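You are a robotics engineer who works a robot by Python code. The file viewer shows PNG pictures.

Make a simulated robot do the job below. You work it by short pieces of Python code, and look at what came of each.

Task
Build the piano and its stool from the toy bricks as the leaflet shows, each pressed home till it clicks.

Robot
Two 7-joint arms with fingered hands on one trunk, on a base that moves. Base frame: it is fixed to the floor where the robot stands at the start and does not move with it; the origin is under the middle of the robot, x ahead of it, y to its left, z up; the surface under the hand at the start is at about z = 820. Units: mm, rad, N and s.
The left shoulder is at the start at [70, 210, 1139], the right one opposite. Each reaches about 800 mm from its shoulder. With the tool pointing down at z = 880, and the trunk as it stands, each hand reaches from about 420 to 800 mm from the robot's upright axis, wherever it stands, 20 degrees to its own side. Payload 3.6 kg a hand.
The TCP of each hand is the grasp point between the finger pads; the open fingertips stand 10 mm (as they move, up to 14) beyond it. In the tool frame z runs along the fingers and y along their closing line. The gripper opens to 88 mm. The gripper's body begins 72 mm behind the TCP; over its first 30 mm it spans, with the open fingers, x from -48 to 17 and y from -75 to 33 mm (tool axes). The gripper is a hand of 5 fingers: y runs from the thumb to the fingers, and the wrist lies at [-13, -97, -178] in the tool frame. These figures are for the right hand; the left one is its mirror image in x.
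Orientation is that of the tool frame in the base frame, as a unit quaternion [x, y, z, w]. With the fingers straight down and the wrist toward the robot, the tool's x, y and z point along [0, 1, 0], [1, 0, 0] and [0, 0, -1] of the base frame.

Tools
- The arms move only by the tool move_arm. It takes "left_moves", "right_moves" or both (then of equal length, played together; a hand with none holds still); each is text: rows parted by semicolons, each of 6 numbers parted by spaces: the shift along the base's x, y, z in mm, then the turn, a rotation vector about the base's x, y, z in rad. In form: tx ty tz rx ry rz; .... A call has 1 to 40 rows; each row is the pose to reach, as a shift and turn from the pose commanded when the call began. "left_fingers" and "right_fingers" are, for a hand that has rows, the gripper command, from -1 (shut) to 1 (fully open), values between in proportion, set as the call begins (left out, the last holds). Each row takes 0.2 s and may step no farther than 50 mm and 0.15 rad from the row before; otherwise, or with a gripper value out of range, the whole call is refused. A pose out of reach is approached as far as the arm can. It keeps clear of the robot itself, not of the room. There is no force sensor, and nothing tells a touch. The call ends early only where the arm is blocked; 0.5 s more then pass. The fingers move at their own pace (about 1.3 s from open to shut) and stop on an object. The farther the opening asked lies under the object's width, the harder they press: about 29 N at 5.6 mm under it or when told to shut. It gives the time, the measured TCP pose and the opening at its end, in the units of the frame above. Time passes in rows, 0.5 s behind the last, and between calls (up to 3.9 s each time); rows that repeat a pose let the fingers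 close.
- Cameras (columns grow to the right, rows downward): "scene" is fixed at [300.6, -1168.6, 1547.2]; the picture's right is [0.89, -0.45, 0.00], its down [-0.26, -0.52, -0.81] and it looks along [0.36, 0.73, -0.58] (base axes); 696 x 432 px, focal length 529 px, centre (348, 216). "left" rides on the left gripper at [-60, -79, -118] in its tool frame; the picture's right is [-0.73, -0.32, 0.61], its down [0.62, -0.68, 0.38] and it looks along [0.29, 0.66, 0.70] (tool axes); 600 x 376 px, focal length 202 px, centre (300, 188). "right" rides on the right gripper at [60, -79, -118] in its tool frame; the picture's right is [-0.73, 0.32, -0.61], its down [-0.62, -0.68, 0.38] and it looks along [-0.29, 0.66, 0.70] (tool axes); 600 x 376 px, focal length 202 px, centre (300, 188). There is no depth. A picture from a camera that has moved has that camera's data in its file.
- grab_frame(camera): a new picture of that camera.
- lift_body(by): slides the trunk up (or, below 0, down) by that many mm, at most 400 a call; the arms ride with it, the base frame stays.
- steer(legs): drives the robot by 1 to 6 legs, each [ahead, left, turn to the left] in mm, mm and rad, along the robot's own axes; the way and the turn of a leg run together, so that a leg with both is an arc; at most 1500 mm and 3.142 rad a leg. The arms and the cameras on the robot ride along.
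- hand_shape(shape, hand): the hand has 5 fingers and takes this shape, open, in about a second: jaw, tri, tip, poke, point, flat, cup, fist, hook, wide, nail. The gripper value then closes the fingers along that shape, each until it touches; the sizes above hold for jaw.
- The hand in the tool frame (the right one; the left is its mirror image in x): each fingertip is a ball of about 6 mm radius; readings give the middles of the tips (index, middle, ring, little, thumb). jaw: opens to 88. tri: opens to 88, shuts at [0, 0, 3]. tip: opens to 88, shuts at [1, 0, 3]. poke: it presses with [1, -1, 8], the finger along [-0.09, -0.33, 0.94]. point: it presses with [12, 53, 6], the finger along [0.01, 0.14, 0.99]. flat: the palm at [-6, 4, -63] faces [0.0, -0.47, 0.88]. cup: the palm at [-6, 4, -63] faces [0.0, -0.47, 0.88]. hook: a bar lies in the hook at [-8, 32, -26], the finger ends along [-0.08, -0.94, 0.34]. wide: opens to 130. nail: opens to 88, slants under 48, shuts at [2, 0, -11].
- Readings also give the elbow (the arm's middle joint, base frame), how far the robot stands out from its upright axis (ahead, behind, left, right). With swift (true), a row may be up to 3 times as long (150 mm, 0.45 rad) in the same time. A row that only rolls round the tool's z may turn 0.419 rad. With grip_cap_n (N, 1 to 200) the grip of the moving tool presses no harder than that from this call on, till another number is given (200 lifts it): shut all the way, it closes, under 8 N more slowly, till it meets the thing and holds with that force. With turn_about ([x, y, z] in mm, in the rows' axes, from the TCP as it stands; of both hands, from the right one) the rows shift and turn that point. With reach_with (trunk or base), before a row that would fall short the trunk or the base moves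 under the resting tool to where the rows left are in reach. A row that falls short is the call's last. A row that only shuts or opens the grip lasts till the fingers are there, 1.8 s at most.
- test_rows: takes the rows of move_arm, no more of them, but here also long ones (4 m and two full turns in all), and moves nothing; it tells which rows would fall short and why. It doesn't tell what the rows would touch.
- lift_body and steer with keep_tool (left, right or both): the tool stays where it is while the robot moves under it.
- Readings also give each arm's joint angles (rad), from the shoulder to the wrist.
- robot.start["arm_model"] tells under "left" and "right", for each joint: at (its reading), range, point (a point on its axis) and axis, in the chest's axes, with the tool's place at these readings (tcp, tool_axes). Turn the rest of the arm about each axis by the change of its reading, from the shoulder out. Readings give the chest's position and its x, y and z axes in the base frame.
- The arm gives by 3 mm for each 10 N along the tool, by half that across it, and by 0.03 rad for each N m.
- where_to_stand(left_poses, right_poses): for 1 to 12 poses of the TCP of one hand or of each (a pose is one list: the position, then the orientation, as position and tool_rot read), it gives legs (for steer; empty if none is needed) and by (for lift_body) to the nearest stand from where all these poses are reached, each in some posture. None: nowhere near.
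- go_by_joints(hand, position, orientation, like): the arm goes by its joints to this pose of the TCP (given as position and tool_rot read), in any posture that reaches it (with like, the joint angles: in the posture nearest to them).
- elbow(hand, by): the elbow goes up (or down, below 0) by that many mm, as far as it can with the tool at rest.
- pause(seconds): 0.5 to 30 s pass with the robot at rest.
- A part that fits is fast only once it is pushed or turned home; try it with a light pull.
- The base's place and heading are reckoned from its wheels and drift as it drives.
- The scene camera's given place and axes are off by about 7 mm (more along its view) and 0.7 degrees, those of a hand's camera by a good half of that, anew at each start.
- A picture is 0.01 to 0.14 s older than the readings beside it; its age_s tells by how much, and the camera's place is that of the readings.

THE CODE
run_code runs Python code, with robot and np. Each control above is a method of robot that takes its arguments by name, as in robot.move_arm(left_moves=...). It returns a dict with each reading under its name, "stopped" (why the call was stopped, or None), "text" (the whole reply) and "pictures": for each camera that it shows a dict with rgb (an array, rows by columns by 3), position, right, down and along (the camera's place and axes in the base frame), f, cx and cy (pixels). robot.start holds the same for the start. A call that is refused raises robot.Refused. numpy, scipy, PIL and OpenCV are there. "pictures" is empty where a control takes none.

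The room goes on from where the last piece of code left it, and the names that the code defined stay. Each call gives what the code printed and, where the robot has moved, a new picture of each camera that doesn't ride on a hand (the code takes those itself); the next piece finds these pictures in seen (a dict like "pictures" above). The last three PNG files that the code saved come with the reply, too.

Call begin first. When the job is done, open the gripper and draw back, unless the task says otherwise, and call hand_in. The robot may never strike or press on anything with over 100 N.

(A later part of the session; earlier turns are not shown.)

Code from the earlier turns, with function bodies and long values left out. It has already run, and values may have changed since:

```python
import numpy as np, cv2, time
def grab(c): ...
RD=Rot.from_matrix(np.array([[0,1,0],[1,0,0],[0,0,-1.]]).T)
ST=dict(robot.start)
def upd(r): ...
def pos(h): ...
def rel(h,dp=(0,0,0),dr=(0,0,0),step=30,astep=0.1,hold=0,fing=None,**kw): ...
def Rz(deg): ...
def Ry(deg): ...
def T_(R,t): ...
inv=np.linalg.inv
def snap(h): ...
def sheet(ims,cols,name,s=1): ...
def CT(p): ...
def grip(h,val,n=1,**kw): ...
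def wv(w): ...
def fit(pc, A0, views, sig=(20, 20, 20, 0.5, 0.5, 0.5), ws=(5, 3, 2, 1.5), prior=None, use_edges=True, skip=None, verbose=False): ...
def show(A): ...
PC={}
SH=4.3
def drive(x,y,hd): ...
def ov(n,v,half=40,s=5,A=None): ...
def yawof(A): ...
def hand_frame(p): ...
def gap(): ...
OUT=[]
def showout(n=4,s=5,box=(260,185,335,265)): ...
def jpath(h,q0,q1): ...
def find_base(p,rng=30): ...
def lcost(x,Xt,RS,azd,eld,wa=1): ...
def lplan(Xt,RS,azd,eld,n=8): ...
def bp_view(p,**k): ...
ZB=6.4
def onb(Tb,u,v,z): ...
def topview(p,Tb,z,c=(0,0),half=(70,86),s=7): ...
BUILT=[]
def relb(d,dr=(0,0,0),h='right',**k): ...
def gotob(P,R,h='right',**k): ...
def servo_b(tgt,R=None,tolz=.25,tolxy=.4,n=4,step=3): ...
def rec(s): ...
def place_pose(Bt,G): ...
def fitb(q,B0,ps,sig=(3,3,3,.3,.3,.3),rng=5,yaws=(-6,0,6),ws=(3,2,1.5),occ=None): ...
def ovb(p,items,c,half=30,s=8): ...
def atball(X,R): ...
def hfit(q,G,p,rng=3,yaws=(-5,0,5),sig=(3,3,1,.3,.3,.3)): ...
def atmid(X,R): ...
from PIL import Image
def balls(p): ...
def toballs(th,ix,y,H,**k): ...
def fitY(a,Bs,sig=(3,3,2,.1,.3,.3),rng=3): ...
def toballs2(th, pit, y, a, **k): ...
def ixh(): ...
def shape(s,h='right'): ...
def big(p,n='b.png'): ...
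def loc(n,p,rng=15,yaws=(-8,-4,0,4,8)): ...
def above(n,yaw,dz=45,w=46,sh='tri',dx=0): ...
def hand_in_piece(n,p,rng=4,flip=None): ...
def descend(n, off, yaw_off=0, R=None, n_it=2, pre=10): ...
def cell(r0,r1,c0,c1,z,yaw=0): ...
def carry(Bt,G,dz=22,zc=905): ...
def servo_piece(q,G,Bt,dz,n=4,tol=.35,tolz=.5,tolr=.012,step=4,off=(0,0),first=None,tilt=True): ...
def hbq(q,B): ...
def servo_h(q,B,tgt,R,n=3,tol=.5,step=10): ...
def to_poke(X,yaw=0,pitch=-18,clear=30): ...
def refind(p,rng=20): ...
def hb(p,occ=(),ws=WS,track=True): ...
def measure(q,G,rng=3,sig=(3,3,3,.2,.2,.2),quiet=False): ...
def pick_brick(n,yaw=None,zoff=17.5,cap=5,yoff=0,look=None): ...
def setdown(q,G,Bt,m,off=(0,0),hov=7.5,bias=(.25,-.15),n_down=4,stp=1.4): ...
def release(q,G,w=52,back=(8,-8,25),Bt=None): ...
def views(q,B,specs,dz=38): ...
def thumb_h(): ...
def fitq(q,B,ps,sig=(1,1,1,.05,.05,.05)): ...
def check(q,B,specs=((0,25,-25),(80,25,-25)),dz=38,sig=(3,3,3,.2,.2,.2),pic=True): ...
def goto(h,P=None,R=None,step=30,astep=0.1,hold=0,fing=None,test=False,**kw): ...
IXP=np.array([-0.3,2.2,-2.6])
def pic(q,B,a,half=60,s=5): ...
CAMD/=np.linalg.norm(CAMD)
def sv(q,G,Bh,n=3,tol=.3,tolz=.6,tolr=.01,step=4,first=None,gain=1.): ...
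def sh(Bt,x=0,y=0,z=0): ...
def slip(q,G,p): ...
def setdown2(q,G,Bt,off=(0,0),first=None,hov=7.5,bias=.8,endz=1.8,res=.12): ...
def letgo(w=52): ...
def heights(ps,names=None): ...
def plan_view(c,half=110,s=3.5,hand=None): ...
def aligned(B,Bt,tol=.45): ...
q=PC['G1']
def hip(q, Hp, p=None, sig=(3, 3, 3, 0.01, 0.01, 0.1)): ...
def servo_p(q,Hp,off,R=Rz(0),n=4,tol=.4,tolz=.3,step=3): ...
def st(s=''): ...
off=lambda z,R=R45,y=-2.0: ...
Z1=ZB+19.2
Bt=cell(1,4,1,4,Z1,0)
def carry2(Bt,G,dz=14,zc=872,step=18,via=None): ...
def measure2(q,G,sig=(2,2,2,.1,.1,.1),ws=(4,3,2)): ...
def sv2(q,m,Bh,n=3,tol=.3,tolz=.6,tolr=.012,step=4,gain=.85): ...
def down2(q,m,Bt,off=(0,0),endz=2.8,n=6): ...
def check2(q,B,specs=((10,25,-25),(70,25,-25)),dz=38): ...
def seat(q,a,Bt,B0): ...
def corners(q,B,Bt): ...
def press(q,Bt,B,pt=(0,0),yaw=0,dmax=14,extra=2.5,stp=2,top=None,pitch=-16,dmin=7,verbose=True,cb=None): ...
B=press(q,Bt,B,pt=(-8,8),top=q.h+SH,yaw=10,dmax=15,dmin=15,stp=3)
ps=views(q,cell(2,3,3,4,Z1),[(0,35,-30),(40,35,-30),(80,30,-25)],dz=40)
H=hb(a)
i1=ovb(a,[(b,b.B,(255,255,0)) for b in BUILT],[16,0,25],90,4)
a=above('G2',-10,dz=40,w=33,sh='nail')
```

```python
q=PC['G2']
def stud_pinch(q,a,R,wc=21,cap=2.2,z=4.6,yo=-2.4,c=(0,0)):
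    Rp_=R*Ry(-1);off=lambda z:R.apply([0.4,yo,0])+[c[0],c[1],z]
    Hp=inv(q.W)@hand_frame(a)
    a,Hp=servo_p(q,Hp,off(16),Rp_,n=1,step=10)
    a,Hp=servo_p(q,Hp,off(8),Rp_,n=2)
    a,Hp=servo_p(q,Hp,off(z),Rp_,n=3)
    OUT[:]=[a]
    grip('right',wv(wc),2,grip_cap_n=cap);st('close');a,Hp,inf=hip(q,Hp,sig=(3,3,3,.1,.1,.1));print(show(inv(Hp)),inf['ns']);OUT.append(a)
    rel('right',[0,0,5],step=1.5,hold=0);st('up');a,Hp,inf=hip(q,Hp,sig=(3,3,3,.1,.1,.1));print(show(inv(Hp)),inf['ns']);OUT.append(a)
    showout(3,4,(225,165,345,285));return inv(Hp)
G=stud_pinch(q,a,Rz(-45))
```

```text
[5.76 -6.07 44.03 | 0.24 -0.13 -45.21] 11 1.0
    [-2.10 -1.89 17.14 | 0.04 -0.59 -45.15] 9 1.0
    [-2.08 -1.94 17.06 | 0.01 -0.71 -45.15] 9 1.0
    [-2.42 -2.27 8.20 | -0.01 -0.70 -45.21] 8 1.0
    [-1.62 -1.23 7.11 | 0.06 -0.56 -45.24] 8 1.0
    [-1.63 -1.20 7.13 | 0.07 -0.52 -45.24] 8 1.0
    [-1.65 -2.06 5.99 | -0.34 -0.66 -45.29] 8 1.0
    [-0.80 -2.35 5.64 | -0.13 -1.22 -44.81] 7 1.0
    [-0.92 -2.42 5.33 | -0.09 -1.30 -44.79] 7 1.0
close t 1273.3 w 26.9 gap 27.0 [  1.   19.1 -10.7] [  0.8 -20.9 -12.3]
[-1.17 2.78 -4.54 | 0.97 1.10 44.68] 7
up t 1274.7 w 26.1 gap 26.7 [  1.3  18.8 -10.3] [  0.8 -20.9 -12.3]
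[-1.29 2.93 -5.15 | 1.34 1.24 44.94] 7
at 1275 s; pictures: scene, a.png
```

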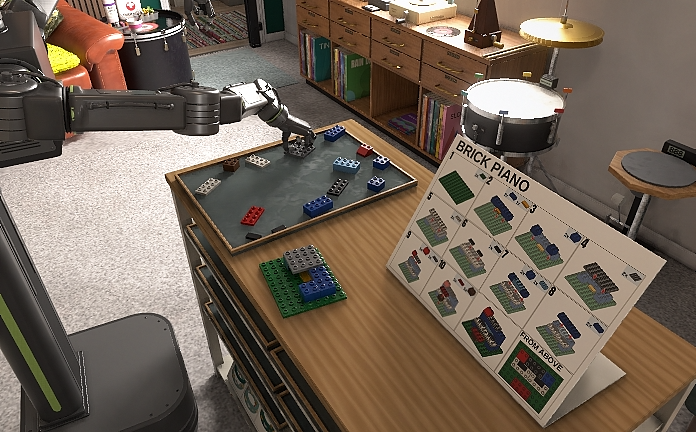

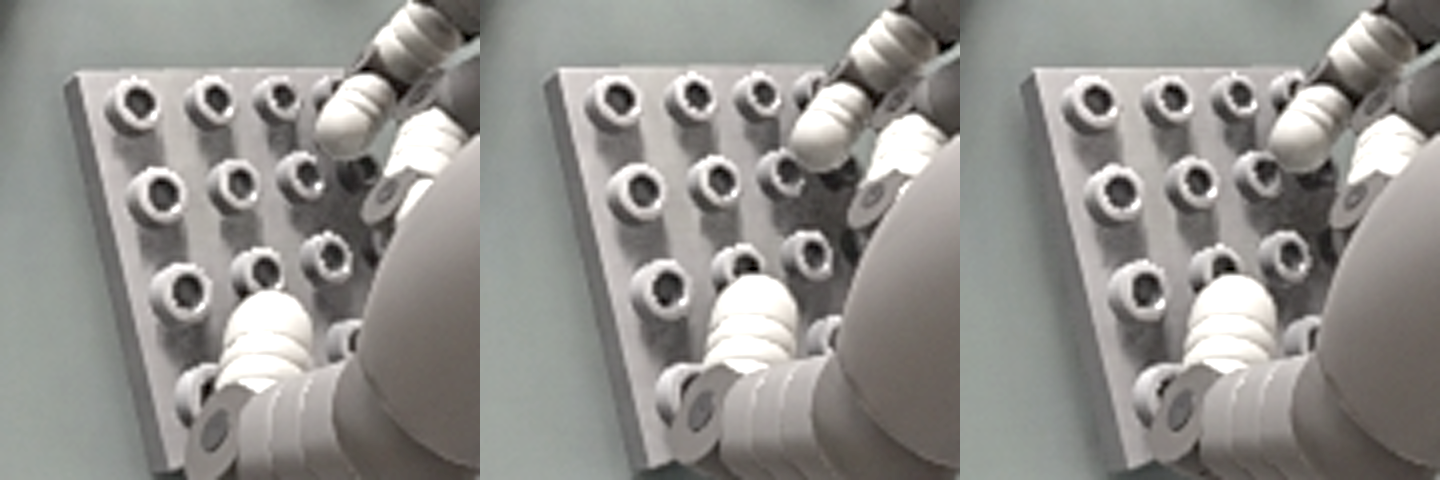

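```python
Bt=cell(1,4,5,8,Z1,0)
def seated(B,Bt,tol=.55,z=4.0):
    D=inv(Bt)@B;return np.hypot(D[0,3],D[1,3])<tol and abs(yawof(D))<.9 and D[2,3]<z
def place_plate(q,m,Bt,off=(0,0),res=.15,tries=2):
    m=sv2(q,m,sh(Bt,off[0],off[1],8),n=2,tol=.7,tolz=1.2)
    for t in range(tries):
        m=sv2(q,m,sh(Bt,off[0]*.35,off[1]*.35,5.7),n=3,tol=.35,tolz=.7,step=2)
        G0=m[1]
        for i in range(5):
            p,G,H,B=m;dzv=(H@G0)[2,3]-Bt[2,3];dz=B[2,3]-Bt[2,3]
            if seated(B,Bt) or dzv<2.9:break
            e=sh(Bt,off[0]*res,off[1]*res)[:3,3]-B[:3,3];k=.8 if dz>4.5 else 0;ey=yawof(Bt@inv(B))
            relb([e[0]*k,e[1]*k,-min(1.2,dzv-2.5)],[0,0,np.radians(ey)*k if abs(ey)>.4 else 0],step=1.5,hold=0);m=measure2(q,G)
        if seated(m[3],Bt):print('SEATED');return m
        relb([0,0,2.5],step=1.5,hold=1);m=measure2(q,m[1])
        if seated(m[3],Bt):print('SEATED');return m
    return m
carry2(sh(Bt,y=-4),G,dz=16,via=(640,-180))
m=measure2(q,G)
if m[0]['inf']['inl']>.8 and abs(m[1][2,3]-G[2,3])<2: m=place_plate(q,m,Bt,off=(0,-1.5),tries=1)
sheet([pic(q,m[3],m[0],70,5)],1,'a.png')
```

```text
t 1284.7 gap 26.7 G [-1.01 3.04 -5.83 | 1.20 1.11 45.20] 8 1.0  B [16.86 -35.57 42.01 | -0.30 -0.11 0.22] 39 0.93 [ 567.9 -432.5  818.4   -2.5]
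t 1285.8 gap 26.7 G [-1.02 3.07 -5.82 | 1.24 1.07 45.21] 8 1.0  B [15.61 -33.19 32.43 | 0.23 -0.30 -0.07] 39 0.91 [ 568.8 -434.1  819.3   -2.7]
t 1286.3 gap 26.7 G [-0.98 3.07 -5.86 | 1.22 0.99 45.22] 8 1.0  B [15.76 -33.16 31.65 | -0.08 -0.12 -0.19] 39 0.92 [ 568.5 -435.   818.3   -2.5]
t 1286.7 gap 26.7 G [-0.99 3.07 -5.85 | 1.23 1.03 45.22] 8 1.0  B [16.19 -32.27 31.37 | -0.15 0.12 -0.19] 39 0.91 [ 567.5 -433.7  819.2   -2.5]
t 1287.4 gap 26.7 G [-1.00 3.07 -5.86 | 1.28 1.04 45.21] 8 1.0  B [16.06 -32.60 30.58 | -0.17 -0.01 -0.18] 38 0.91 [ 567.3 -433.7  819.    -2.5]
t 1287.8 gap 26.7 G [-0.99 3.07 -5.85 | 1.28 1.04 45.25] 8 1.0  B [16.06 -32.65 29.82 | -0.14 -0.03 -0.18] 38 0.92 [ 568.2 -432.8  819.    -2.6]
t 1288.4 gap 26.7 G [-0.94 3.05 -5.72 | 0.73 1.04 45.58] 8 1.0  B [16.21 -32.56 28.79 | -0.72 -0.07 0.06] 38 0.94 [ 566.2 -434.2  819.8   -2.5]
t 1288.7 gap 26.7 G [-1.09 3.08 -5.59 | 0.82 1.12 45.49] 8 1.0  B [16.15 -32.44 28.90 | -0.64 0.02 -0.01] 38 0.94 [ 566.1 -434.1  819.8   -2.5]
SEATED
at 1289 s; pictures: scene, a.png
```

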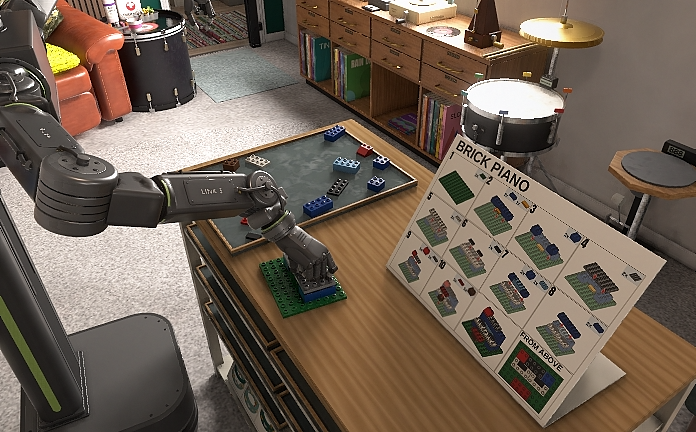

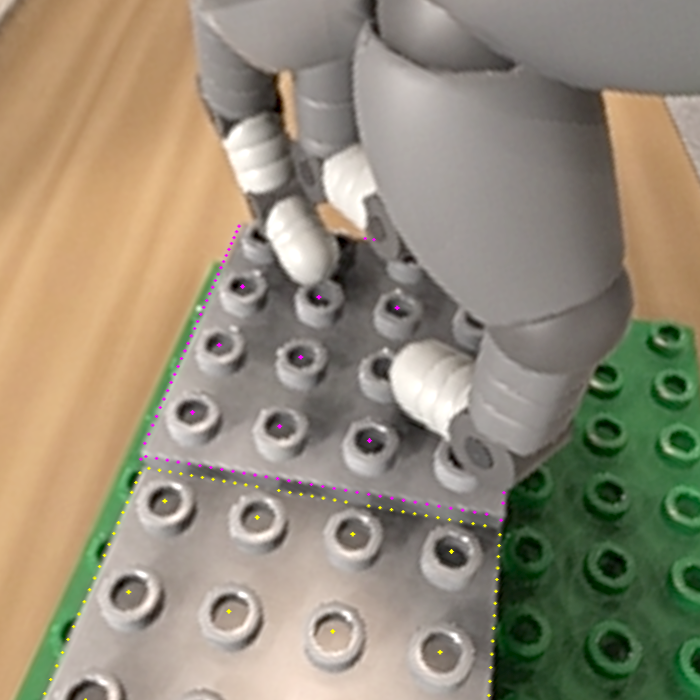

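```python
grip('right',wv(32),2);m=measure2(q,m[1]);st()
relb([0,0,3],step=1.5);m=measure2(q,inv(m[2]@T_(Rz(0),[0,0,3]))@m[3])
relb([0,0,30],step=8);B=m[3]
gotob([0,-60,100],Rz(0),step=25,astep=.14)
upd(robot.lift_body(by=65));drive(92,-70,0);print(ST['chest position'],pos('right'))
B=check2(q,B)
```

```text
t 1290.1 gap 32.6 G [-0.53 2.80 -4.98 | -0.69 -0.92 45.62] 7 1.0  B [16.34 -32.70 28.72 | -2.13 -1.97 0.19] 37 0.94 [ 568.2 -434.3  819.    -2.4]
 t 1290.1 w 32.4 gap 32.6 [ 0.9 22.  -9.5] [  1.4 -23.6 -11.8]
t 1290.9 gap 33.4 G [-0.59 2.71 -6.20 | -0.92 -1.09 45.48] 8 1.0  B [16.24 -32.64 28.71 | -2.41 -2.11 0.03] 37 0.92 [ 567.1 -433.7  818.5   -2.4]
base [91.8, -73.0, -0.003]
[96.6, -69.7, 1234.3] [ 564.5 -600.6  983.8]
check [15.84 -32.10 29.57 | -1.87 -1.96 -0.04] corners(++,+-,-+,--) [4.02 6.1  1.84 3.92] 32 0.83 [ 568.3 -433.9  820.1   -2.6]
at 1302 s; pictures: scene, a.png
```

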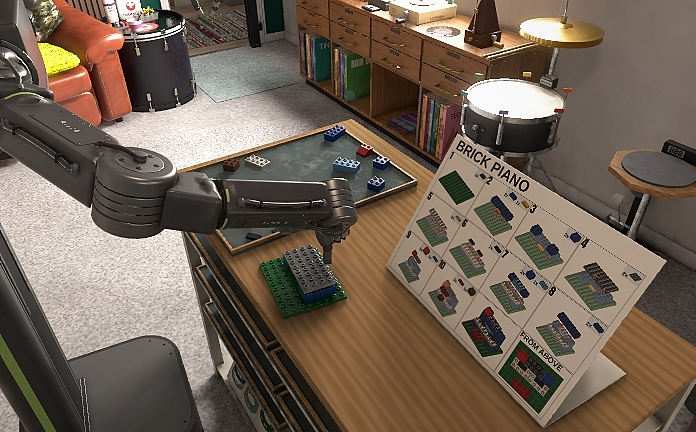

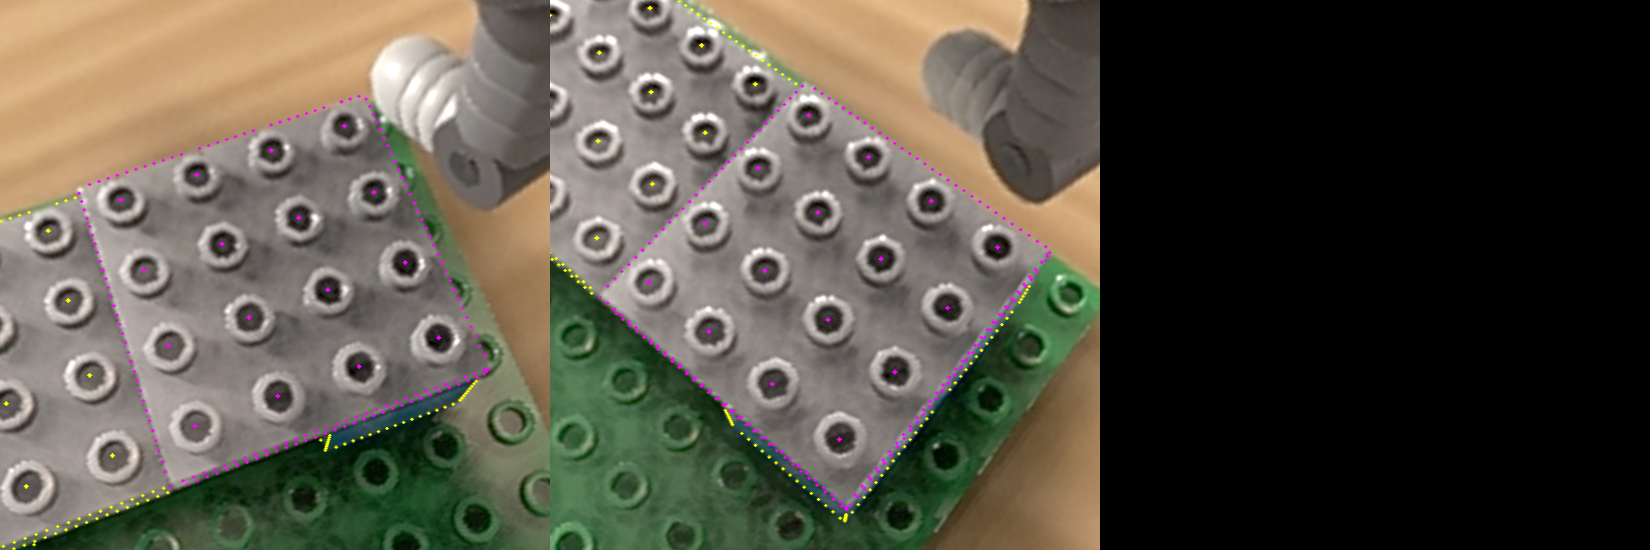

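```python
B=press(q,Bt,B,pt=(8,-8),top=q.h+SH,yaw=10,dmax=15,dmin=14,stp=2.5)
B=press(q,Bt,B,pt=(0,0),yaw=10,dmax=17,dmin=15,stp=2.5)
B=check2(q,B)
```

```text
cmd 3.5 give 0.5 ball [ 25.5 -39.7  46. ] [3.6 5.6 1.6 3.6] 12 1.0 
cmd 6.0 give 1.3 ball [ 25.4 -39.9  44.3] [3.6 3.9 3.  3.3] 13 0.85 
cmd 8.5 give 2.8 ball [ 25.7 -39.6  43.3] [3.3 3.5 3.2 3.4] 12 0.92 
cmd 11.0 give 4.6 ball [ 26.3 -39.1  43.9] [3.3 3.  3.4 3.1] 12 0.96 
cmd 13.5 give 6.6 ball [ 25.8 -39.3  43.4] [3.3 3.  3.3 3. ] 12 0.96 
cmd 16.0 give 8.9 ball [ 25.8 -39.1  43.1] [3.2 2.9 3.3 3. ] 12 0.92 
cmd 18.5 give 11.0 ball [ 25.8 -39.2  41.7] [3.  2.5 3.4 2.9] 12 0.92 
cmd 21.0 give 12.4 ball [ 26.5 -40.   41.4] [2.7 0.1 4.9 2.3] 12 0.92 
cmd 23.5 give 14.4 ball [ 25.9 -39.7  40.9] [1.6 0.2 3.9 2.5] 12 0.96 
cmd 24.3 give 15.2 ball [ 25.8 -39.7  40.9] [1.6 0.1 3.9 2.4] 12 0.96 
max give 15.2 [1.7 0.  3.8 2.2] 14 plate moved [-2.4  1.5  0.4 -0.4]
cmd 6.5 give 0.9 ball [ 15.5 -33.3  39.4] [ 1.4 -0.   3.8  2.3] 9 1.0 
cmd 9.0 give 3.5 ball [ 15.9 -32.7  40.4] [1.5 0.2 3.8 2.4] 9 1.0 
cmd 11.5 give 5.1 ball [ 14.9 -32.1  39.2] [1.5 0.  3.9 2.4] 8 1.0 
cmd 14.0 give 7.6 ball [ 14.5 -32.1  40.3] [1.5 0.3 3.7 2.5] 8 1.0 
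cmd 16.5 give 10.0 ball [ 14.7 -32.1  40.2] [1.5 0.3 3.7 2.5] 8 1.0 
cmd 19.0 give 11.5 ball [ 14.7 -31.9  39.2] [-0.1  0.7  1.3  2. ] 8 1.0 
cmd 21.5 give 13.3 ball [ 14.2 -31.9  38.5] [-0.1  0.8 -0.5  0.5] 8 0.94 
cmd 24.0 give 15.7 ball [ 15.4 -32.3  37.3] [-0.   1.1 -0.4  0.7] 8 1.0 
cmd 25.5 give 17.1 ball [ 15.6 -31.9  37.8] [-0.   1.  -0.5  0.5] 9 0.94 
max give 17.1 [ 0.1  0.7 -0.3  0.2] 13 plate moved [ 6.  -4.   1.7  1. ]
check [15.95 -31.96 25.89 | -0.72 -0.08 -0.07] corners(++,+-,-+,--) [-0.06  0.74 -0.15  0.65] 32 0.92 [ 571.9 -436.3  819.6   -1.9]
at 1345 s; pictures: scene, a.png
```

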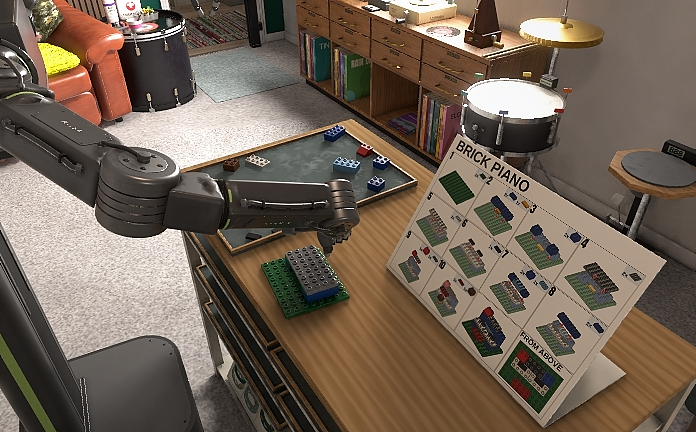

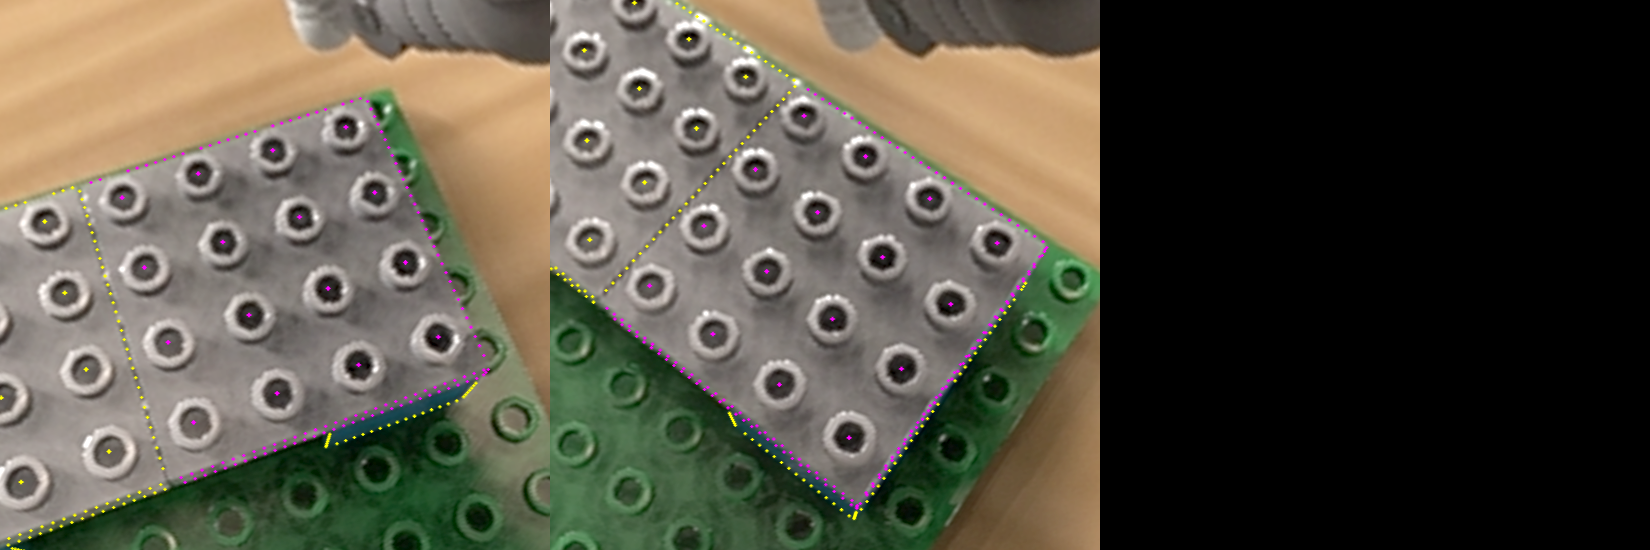

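```python
B=press(q,Bt,B,pt=(8,-24),top=q.h+SH,yaw=10,dmax=14,dmin=13,stp=3)
q.B=Bt.copy();BUILT.append(q)
ps=views(q,cell(2,3,5,6,Z1),[(0,35,-30),(40,35,-30),(75,30,-25)],dz=40);heights(ps)
```

```text
cmd 4.0 give 1.8 ball [ 25.3 -56.6  44.3] [ 0.   0.8 -0.4  0.4] 14 1.0 
cmd 7.0 give 2.5 ball [ 26.7 -55.7  42.5] [-0.   0.6 -0.4  0.1] 14 1.0 
cmd 10.0 give 4.9 ball [ 25.6 -55.8  40.7] [ 0.   0.6 -0.5  0.2] 14 1.0 
cmd 13.0 give 7.5 ball [ 25.1 -55.8  40.3] [-0.   0.6 -0.5  0.1] 14 1.0 
cmd 16.0 give 9.9 ball [ 26.1 -56.1  39.8] [0.1 0.  0.1 0. ] 14 1.0 
cmd 19.0 give 12.1 ball [ 27.3 -55.6  40.1] [ 0. -0.  0. -0.] 14 1.0 
cmd 21.1 give 14.4 ball [ 27.2 -55.7  40.9] [ 0.1  0.1  0.  -0.1] 14 1.0 
re-finding base
   {'ns': 41, 'inl': 0.9} [-5.  0.]
max give 14.4 [-0.1 -0.1 -0.2 -0.3] 16 plate moved [-11.4  -1.2  -2.1  -1.4]
G1 [-0.04 0.04 -0.03 | 0.15 0.26 0.15] corners [-0.09 -0.26  0.19  0.03] 48 1.0 [0.08 0.14 0.14]
G2 [-0.00 0.05 -0.02 | 0.10 0.18 0.02] corners [-0.06 -0.18  0.13  0.02] 48 1.0 [0.07 0.17 0.14]
at 1367 s; pictures: scene
```

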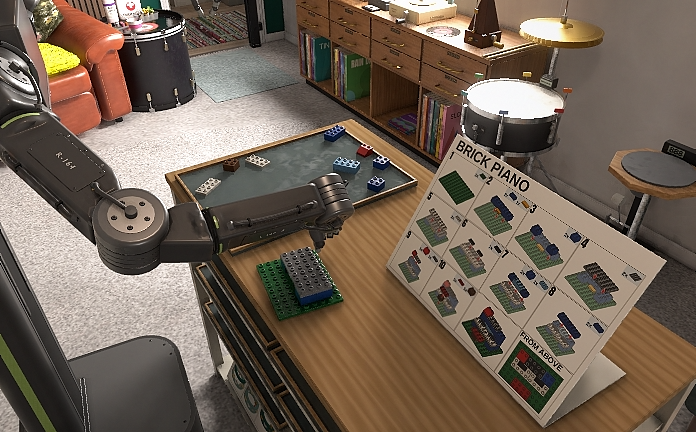

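```python
HOME=np.array([582,-437.])
def recentre(at=(-32,0),z=ZB,yaw=10,tol=5):
    # drag the loose baseplate back by a fingertip resting in a pocket between studs
    R=Rz(yaw)*Ry(-16);X=np.array([at[0],at[1],z+6.1+2.2])
    gotob(np.r_[X[:2],max(X[2]+30,75)]-R.apply(IXP),R,step=25,astep=.14)
    p,H=servo_h(BUILT[0],BUILT[0].B,X+[0,0,8]-R.apply(IXP),R)
    relb([0,0,-8],step=2.5,hold=0);p,H=hbq(BUILT[0],None);print(balls(p)[0].round(1),p['bw'].round(1))
    for i in range(12):
        d=HOME-p['bw'][:2];n=np.linalg.norm(d)
        if n<2.5:break
        d=d/n*min(3,n);rel('right',[d[0],d[1],0],step=1.5);p,H=hbq(BUILT[0],None);print(balls(p)[0].round(1),p['bw'].round(1))
    relb([0,0,25],step=5)
recentre(at=(32,0),z=Z1+6.4)
for n,ys in (('W2',(-5,85)),('W1',(-17,73))):
    for y in ys: print(n,y,goto('right',np.r_[PC[n].W[:2,3],831],Rz(y)*RD,test=True)[:160])
```

```text
[32.  -0.4 41. ] [ 558.8 -435.5  819.    -3.3]
[33.3  0.6 41.8] [ 561.6 -437.1  818.7   -3.5]
[33.8  1.2 41. ] [ 562.6 -437.6  818.5   -3.7]
re-finding base
   {'ns': 44, 'inl': 0.92} [5. 0.]
[34.5  0.8 41.4] [ 566.1 -437.4  818.6   -3.5]
[35.   1.5 41. ] [ 568.9 -438.5  819.1   -3.7]
[35.3  1.6 41.4] [ 571.7 -437.2  820.    -3.4]
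[34.7  0.4 40.1] [ 574.4 -438.2  819.6   -3.5]
[37.5  1.1 42.4] [ 576.7 -437.   817.3   -3.2]
[37.2 -0.4 44.3] [ 579.8 -436.4  816.    -2.9]
W2 -5 every row is in reach
right fingertips at the last pose, as now bent (base frame): [[492.0, -23.0, 831.0], [489.0, -33.0, 873.0], [485.0, -45.0, 880.0], [483.0,
W2 85 every row is in reach
right fingertips at the last pose, as now bent (base frame): [[491.0, -26.0, 831.0], [500.0, -29.0, 873.0], [513.0, -33.0, 880.0], [524.0,
W1 -17 every row is in reach
right fingertips at the last pose, as now bent (base frame): [[641.0, 40.0, 831.0], [636.0, 31.0, 873.0], [630.0, 20.0, 880.0], [625.0, 9.
W1 73 every row is in reach
right fingertips at the last pose, as now bent (base frame): [[639.0, 37.0, 831.0], [648.0, 33.0, 873.0], [660.0, 26.0, 880.0], [670.0, 22
at 1383 s; pictures: scene
```

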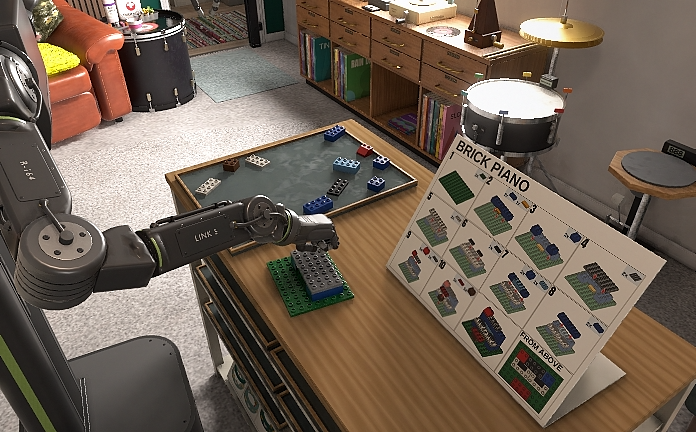

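```python
p,H=hbq(BUILT[0],None);print(p['inf'],p['bw'].round(1),show(H))
gotob([0,40,100],Rz(0),step=25,astep=.14)
a=above('W2',-5,dz=40,w=33,sh='nail');loc('W2',a,20);print(ST['right_joint angles'])
sheet([ov('W2',a,60,6)],2,'a.png')
```

```text
{'ns': 48, 'inl': 0.95} [ 582.6 -438.4  819.1   -3.1] [33.72 -0.08 67.40 | -0.12 -15.90 9.97]
W2 [488.52 -23.07 826.82 | 0.03 -0.07 -49.01] sc 0.93 129 5 0.97 [0.178 0.073 0.323]
[1.607, -0.038, -2.243, 1.934, 0.778, -1.349, 2.365]
at 1389 s; pictures: scene, a.png
```

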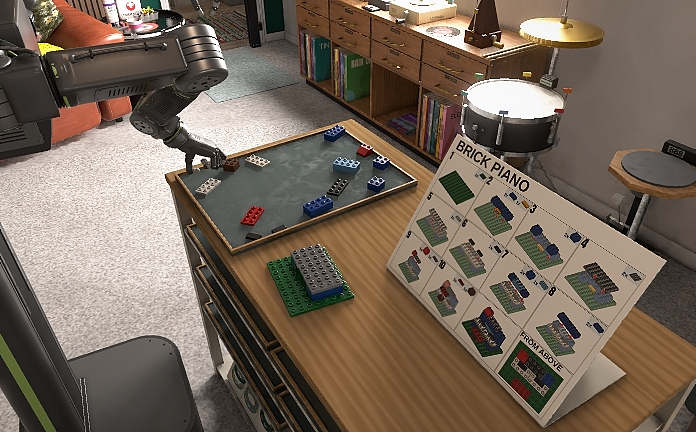

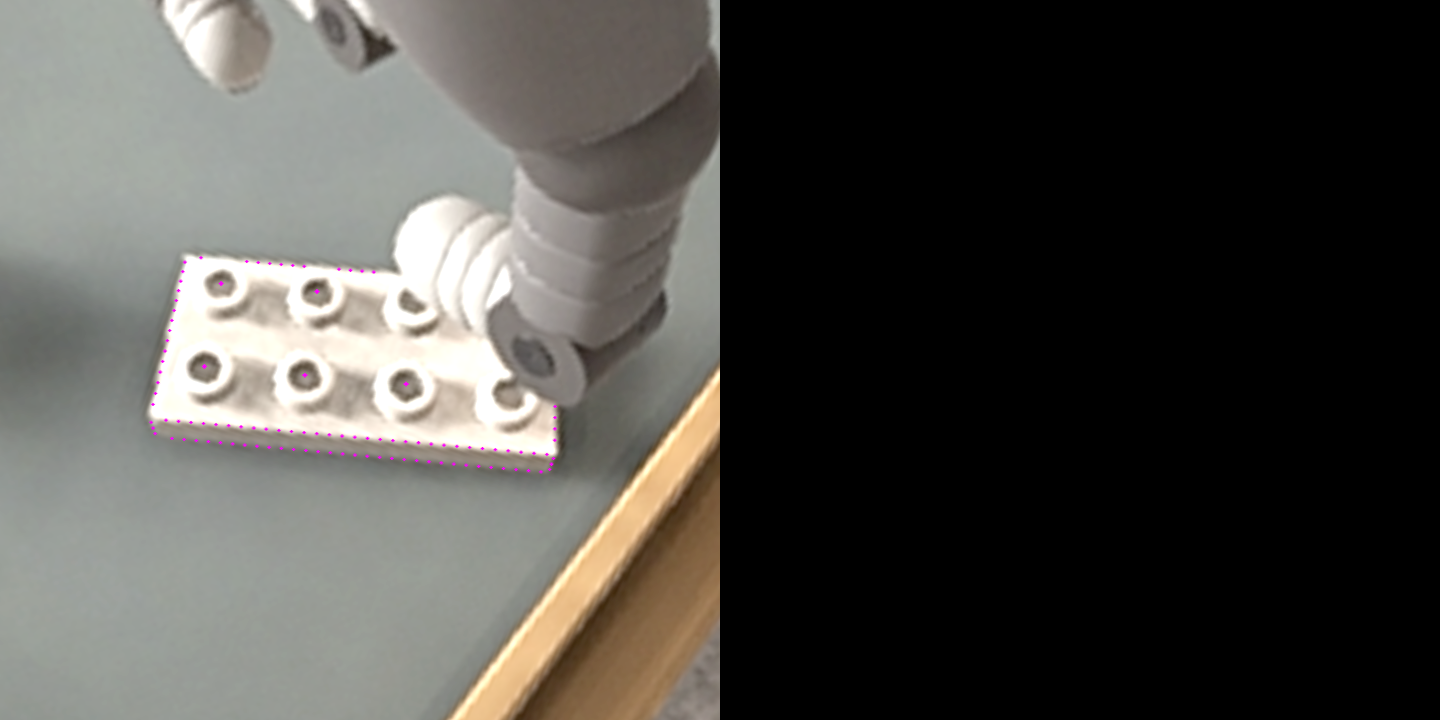

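```python
q=PC['W2'];UE=False
def hip(q,Hp,p=None,sig=(3,3,3,.01,.01,.1),ue=None):
    p=snap('right') if p is None else p;C=inv(CT(p))@hand_frame(p)
    G,inf=fit(q,inv(Hp),[(p,C,[])],sig=sig,ws=(4,3,2),use_edges=(q.kind=='tile' or (UE if ue is None else ue)));return p,inv(G),inf
R=Rz(45);Hp=inv(q.W)@hand_frame(a)
a,Hp=servo_p(q,Hp,R.apply([.4,-2.4,0])+[0,0,12],R*Ry(-1),n=1,step=10)
for ue in (False,True):
    _,H_,inf=hip(q,Hp,a,ue=ue);print(show(H_),inf,(hand_frame(a)@inv(H_))[2,3])
q.W=hand_frame(a)@inv(Hp);sheet([ov('W2',a,50,7)],2,'a.png')
```

```text
[3.95 4.42 43.34 | -0.09 0.12 44.12] 5 1.0
    [2.43 -0.99 13.09 | 0.12 -0.16 44.94] 5 1.0
[2.42 -1.01 13.09 | 0.25 -0.32 45.04] {'ne': 0, 'ns': 5, 'inl': 1.0, 'sd': array([0.409, 0.14 , 0.486, 0.415, 0.444, 0.333]), 'cost': np.float64(0.37418758392502594)} 827.0373498539026
[1.52 -1.27 14.10 | 0.31 -0.05 45.01] {'ne': 103, 'ns': 5, 'inl': 0.99, 'sd': array([0.29 , 0.126, 0.371, 0.351, 0.335, 0.256]), 'cost': np.float64(8.851556816713314)} 826.0310332076
at 1390 s; pictures: scene, a.png
```

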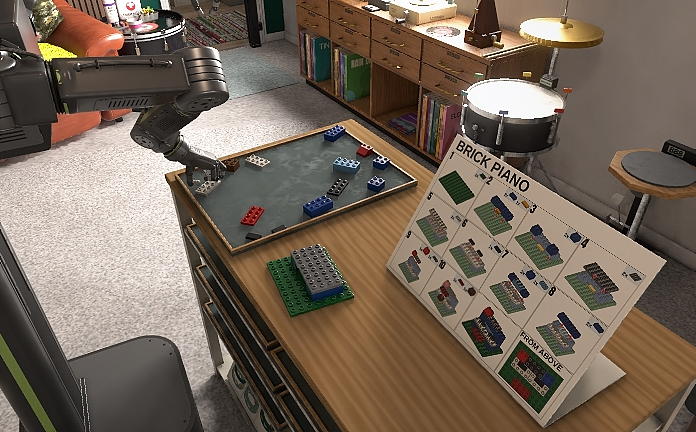

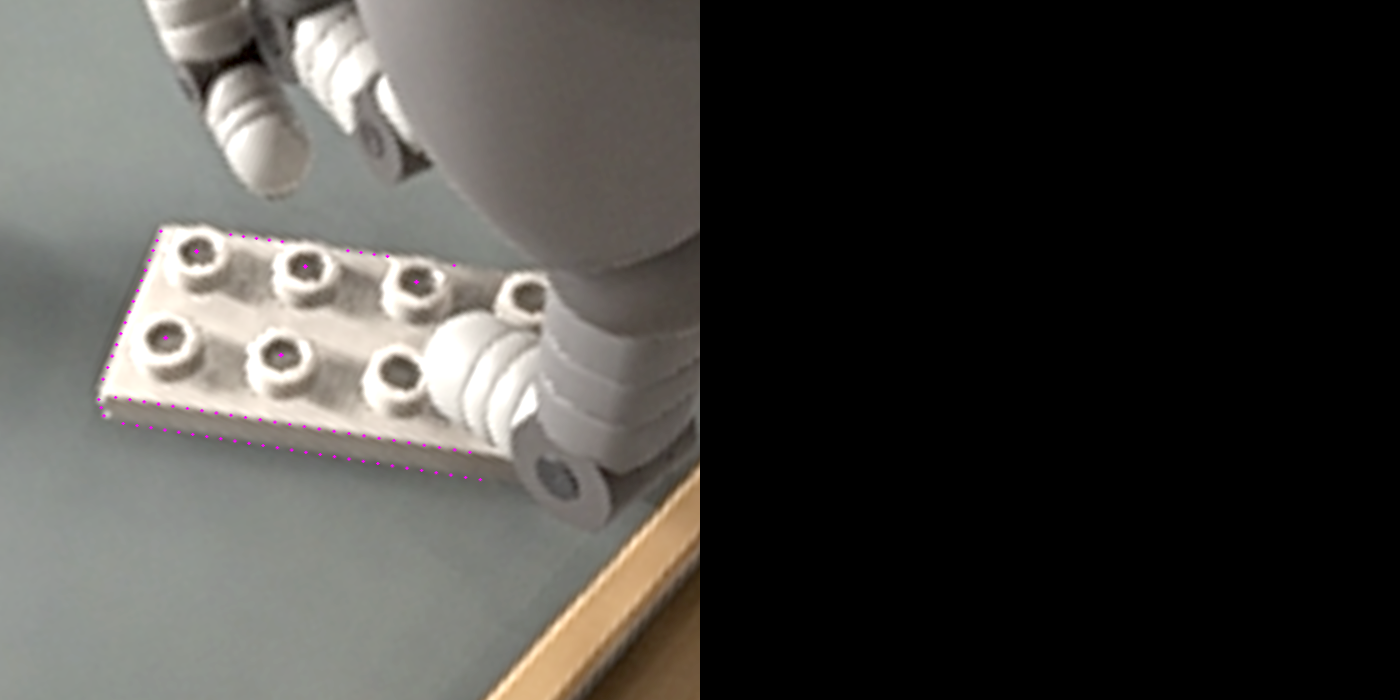

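```python
G=stud_pinch(q,a,Rz(45))
```

```text
[2.40 -1.01 13.12 | 0.24 -0.33 45.04] 5 1.0
    [2.23 -2.15 16.63 | 0.37 -0.53 44.83] 5 1.0
    [2.24 -2.18 16.60 | 0.45 -0.66 44.90] 5 1.0
    [1.65 -1.55 8.03 | -0.11 -0.89 44.98] 5 1.0
    [1.73 -1.53 7.95 | -0.44 -1.09 44.88] 5 1.0
    [2.71 -0.50 4.98 | -0.39 -1.38 45.31] 4 1.0
    [1.20 -1.75 4.11 | -0.02 -1.23 44.59] 4 1.0
    [1.38 -1.17 4.97 | 0.07 -1.21 45.16] 4 1.0
close t 1395.2 w 26.5 gap 25.1 [  0.6  18.3 -10.9] [  1.7 -19.8 -11.8]
[-1.32 1.59 -5.01 | -1.77 -0.01 -45.31] 4
up t 1396.5 w 26.7 gap 25.1 [  0.6  18.3 -10.9] [  1.7 -19.8 -11.8]
[-1.38 1.68 -4.91 | -2.21 -0.04 -45.71] 4
at 1397 s; pictures: scene, a.png
```

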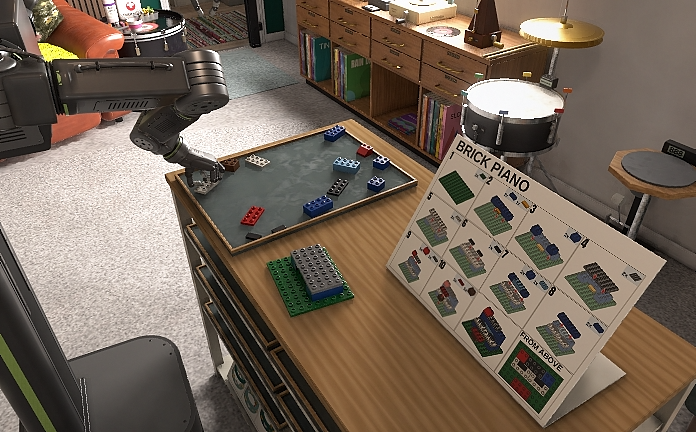

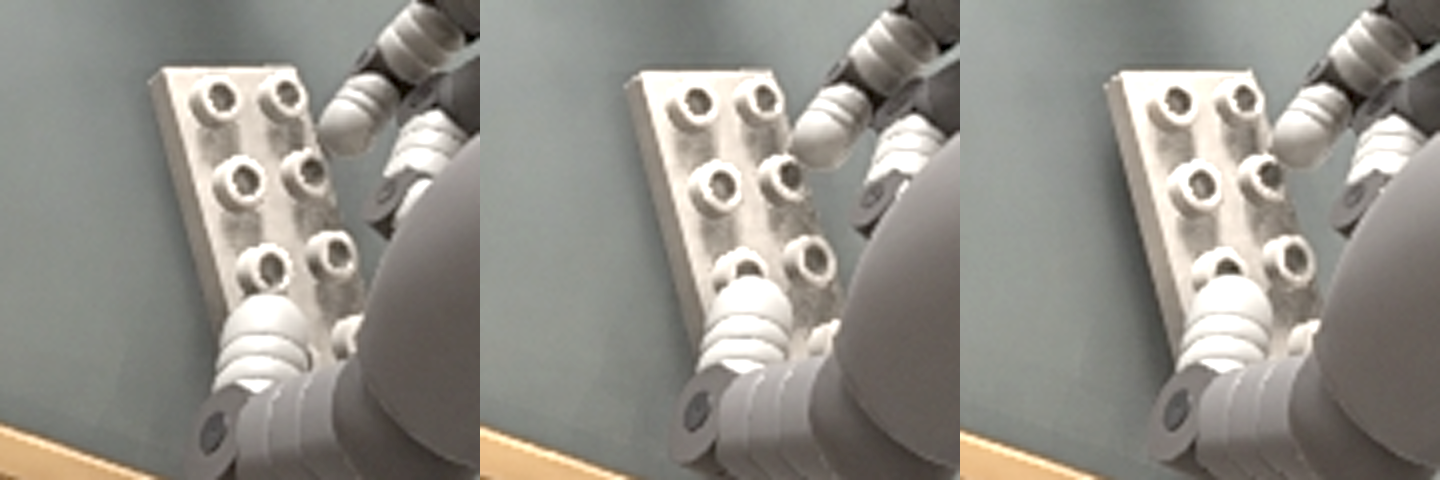

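```python
Z2=Z1+6.4
Bt=cell(3,4,1,4,Z2,0)
def refineG(q,G,n=1):
    p=snap('right');C=inv(CT(p))@hand_frame(p)
    Ge,inf=fit(q,G,[(p,C,[])],sig=(2,2,2,.1,.1,.1),ws=(3,2,1.5));Gs,i2=fit(q,G,[(p,C,[])],sig=(2,2,2,.1,.1,.1),ws=(3,2),use_edges=False)
    print('edges',show(Ge),inf['ne'],inf['inl'],'studs',show(Gs),i2['ns']);Ge[:3,3]+=1.0*CAMD;return Ge
rel('right',[0,0,25],step=8);G=refineG(q,G)
MS=(.5,.5,.5,.02,.02,.05)
def measure2(q,G,sig=None,ws=(4,3,2)):
    sig=(MS if q.nx*q.ny<16 else (2,2,2,.1,.1,.1)) if sig is None else sig
    p=snap('right');C=inv(CT(p))@hand_frame(p)
    G,inf=fit(q,G,[(p,C,[])],sig=sig,ws=ws,use_edges=(q.kind=='tile'));H=hb(p,occ=[(q,C@G)]);B=H@G
    print('t %.1f gap %.1f G'%(ST['clock'],gap()),show(G),inf['ns'],inf['inl'],' B',show(B),p['inf']['ns'],p['inf']['inl'],p['bw'].round(1));return p,G,H,B
carry2(Bt,G,dz=14,zc=874)
m=measure2(q,G)
if m[0]['inf']['inl']>.8 and abs(m[1][2,3]-G[2,3])<2: m=place_plate(q,m,Bt,tries=1)
sheet([pic(q,m[3],m[0],60,6)],1,'a.png')
```

```text
edges [-0.49 1.36 -6.12 | -2.06 0.46 -45.96] 90 0.99 studs [-1.31 1.62 -5.00 | -2.33 -0.11 -45.77] 4
t 1405.0 gap 21.2 G [-2.12 1.49 -6.19 | -2.28 0.50 -46.64] 2 0.5  B [-1.41 32.28 44.59 | -0.13 -0.28 -0.41] 34 0.93 [ 582.7 -437.5  818.4   -3.1]
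t 1405.9 gap 21.2 G [-2.12 1.49 -6.19 | -2.28 0.50 -46.64] 0 0  B [0.54 31.58 39.29 | 0.05 0.05 0.03] 33 0.96 [ 581.8 -437.5  819.3   -2.9]
t 1406.4 gap 21.2 G [-1.80 1.39 -5.90 | -0.57 0.57 -53.23] 3 0.67  B [-0.18 32.38 38.05 | 1.78 0.45 -6.46] 33 0.94 [ 581.9 -437.9  819.6   -3.1]
t 1407.3 gap 21.2 G [-1.26 1.82 -5.58 | -0.51 0.37 -50.25] 1 1.0  B [0.56 32.51 38.44 | 0.32 -0.24 2.92] 34 0.95 [ 582.1 -437.5  818.6   -3.1]
t 1408.0 gap 21.2 G [-1.09 2.08 -5.53 | -0.67 0.28 -47.76] 1 1.0  B [0.41 32.80 37.44 | -0.46 0.06 2.68] 33 0.95 [ 581.7 -438.   819.3   -3.2]
t 1408.7 gap 21.2 G [-1.17 1.88 -5.54 | -0.50 0.37 -48.23] 1 1.0  B [0.26 31.48 36.10 | -0.53 -0.09 -0.22] 33 0.94 [ 583.3 -437.3  819.6   -3. ]
t 1409.1 gap 21.2 G [-1.17 1.88 -5.54 | -0.50 0.37 -48.23] 0 0  B [0.33 31.57 35.46 | -0.55 -0.18 -0.20] 34 0.94 [ 581.5 -437.4  818.7   -3. ]
SEATED
at 1409 s; pictures: scene, a.png
```

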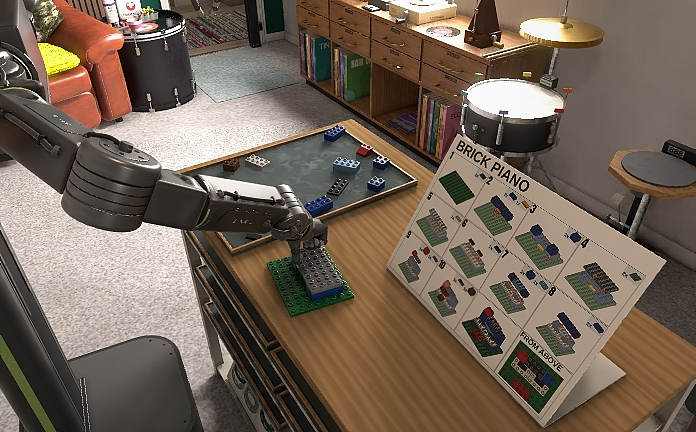

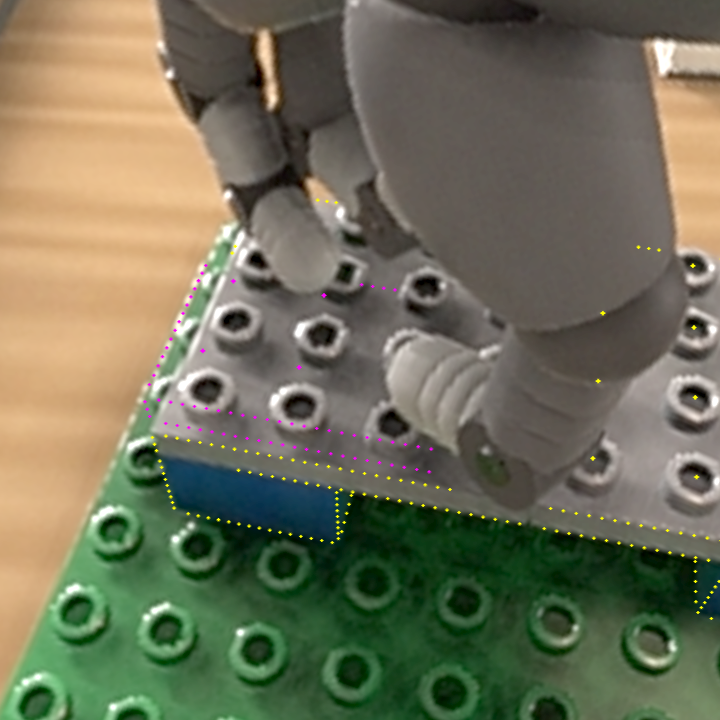

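```python
relb([0,0,60],step=15)
goto('right',[600,-330,1000],Rz(20)*RD,step=30,hold=1)
s=grab('scene');Image.fromarray(cv2.resize(s['rgb'][100:432,100:480],None,fx=3.5,fy=3.5,interpolation=cv2.INTER_CUBIC)).save('a.png')
a=snap('right');big(a)
```

```text
at 1412 s; pictures: scene, a.png, b.png
```

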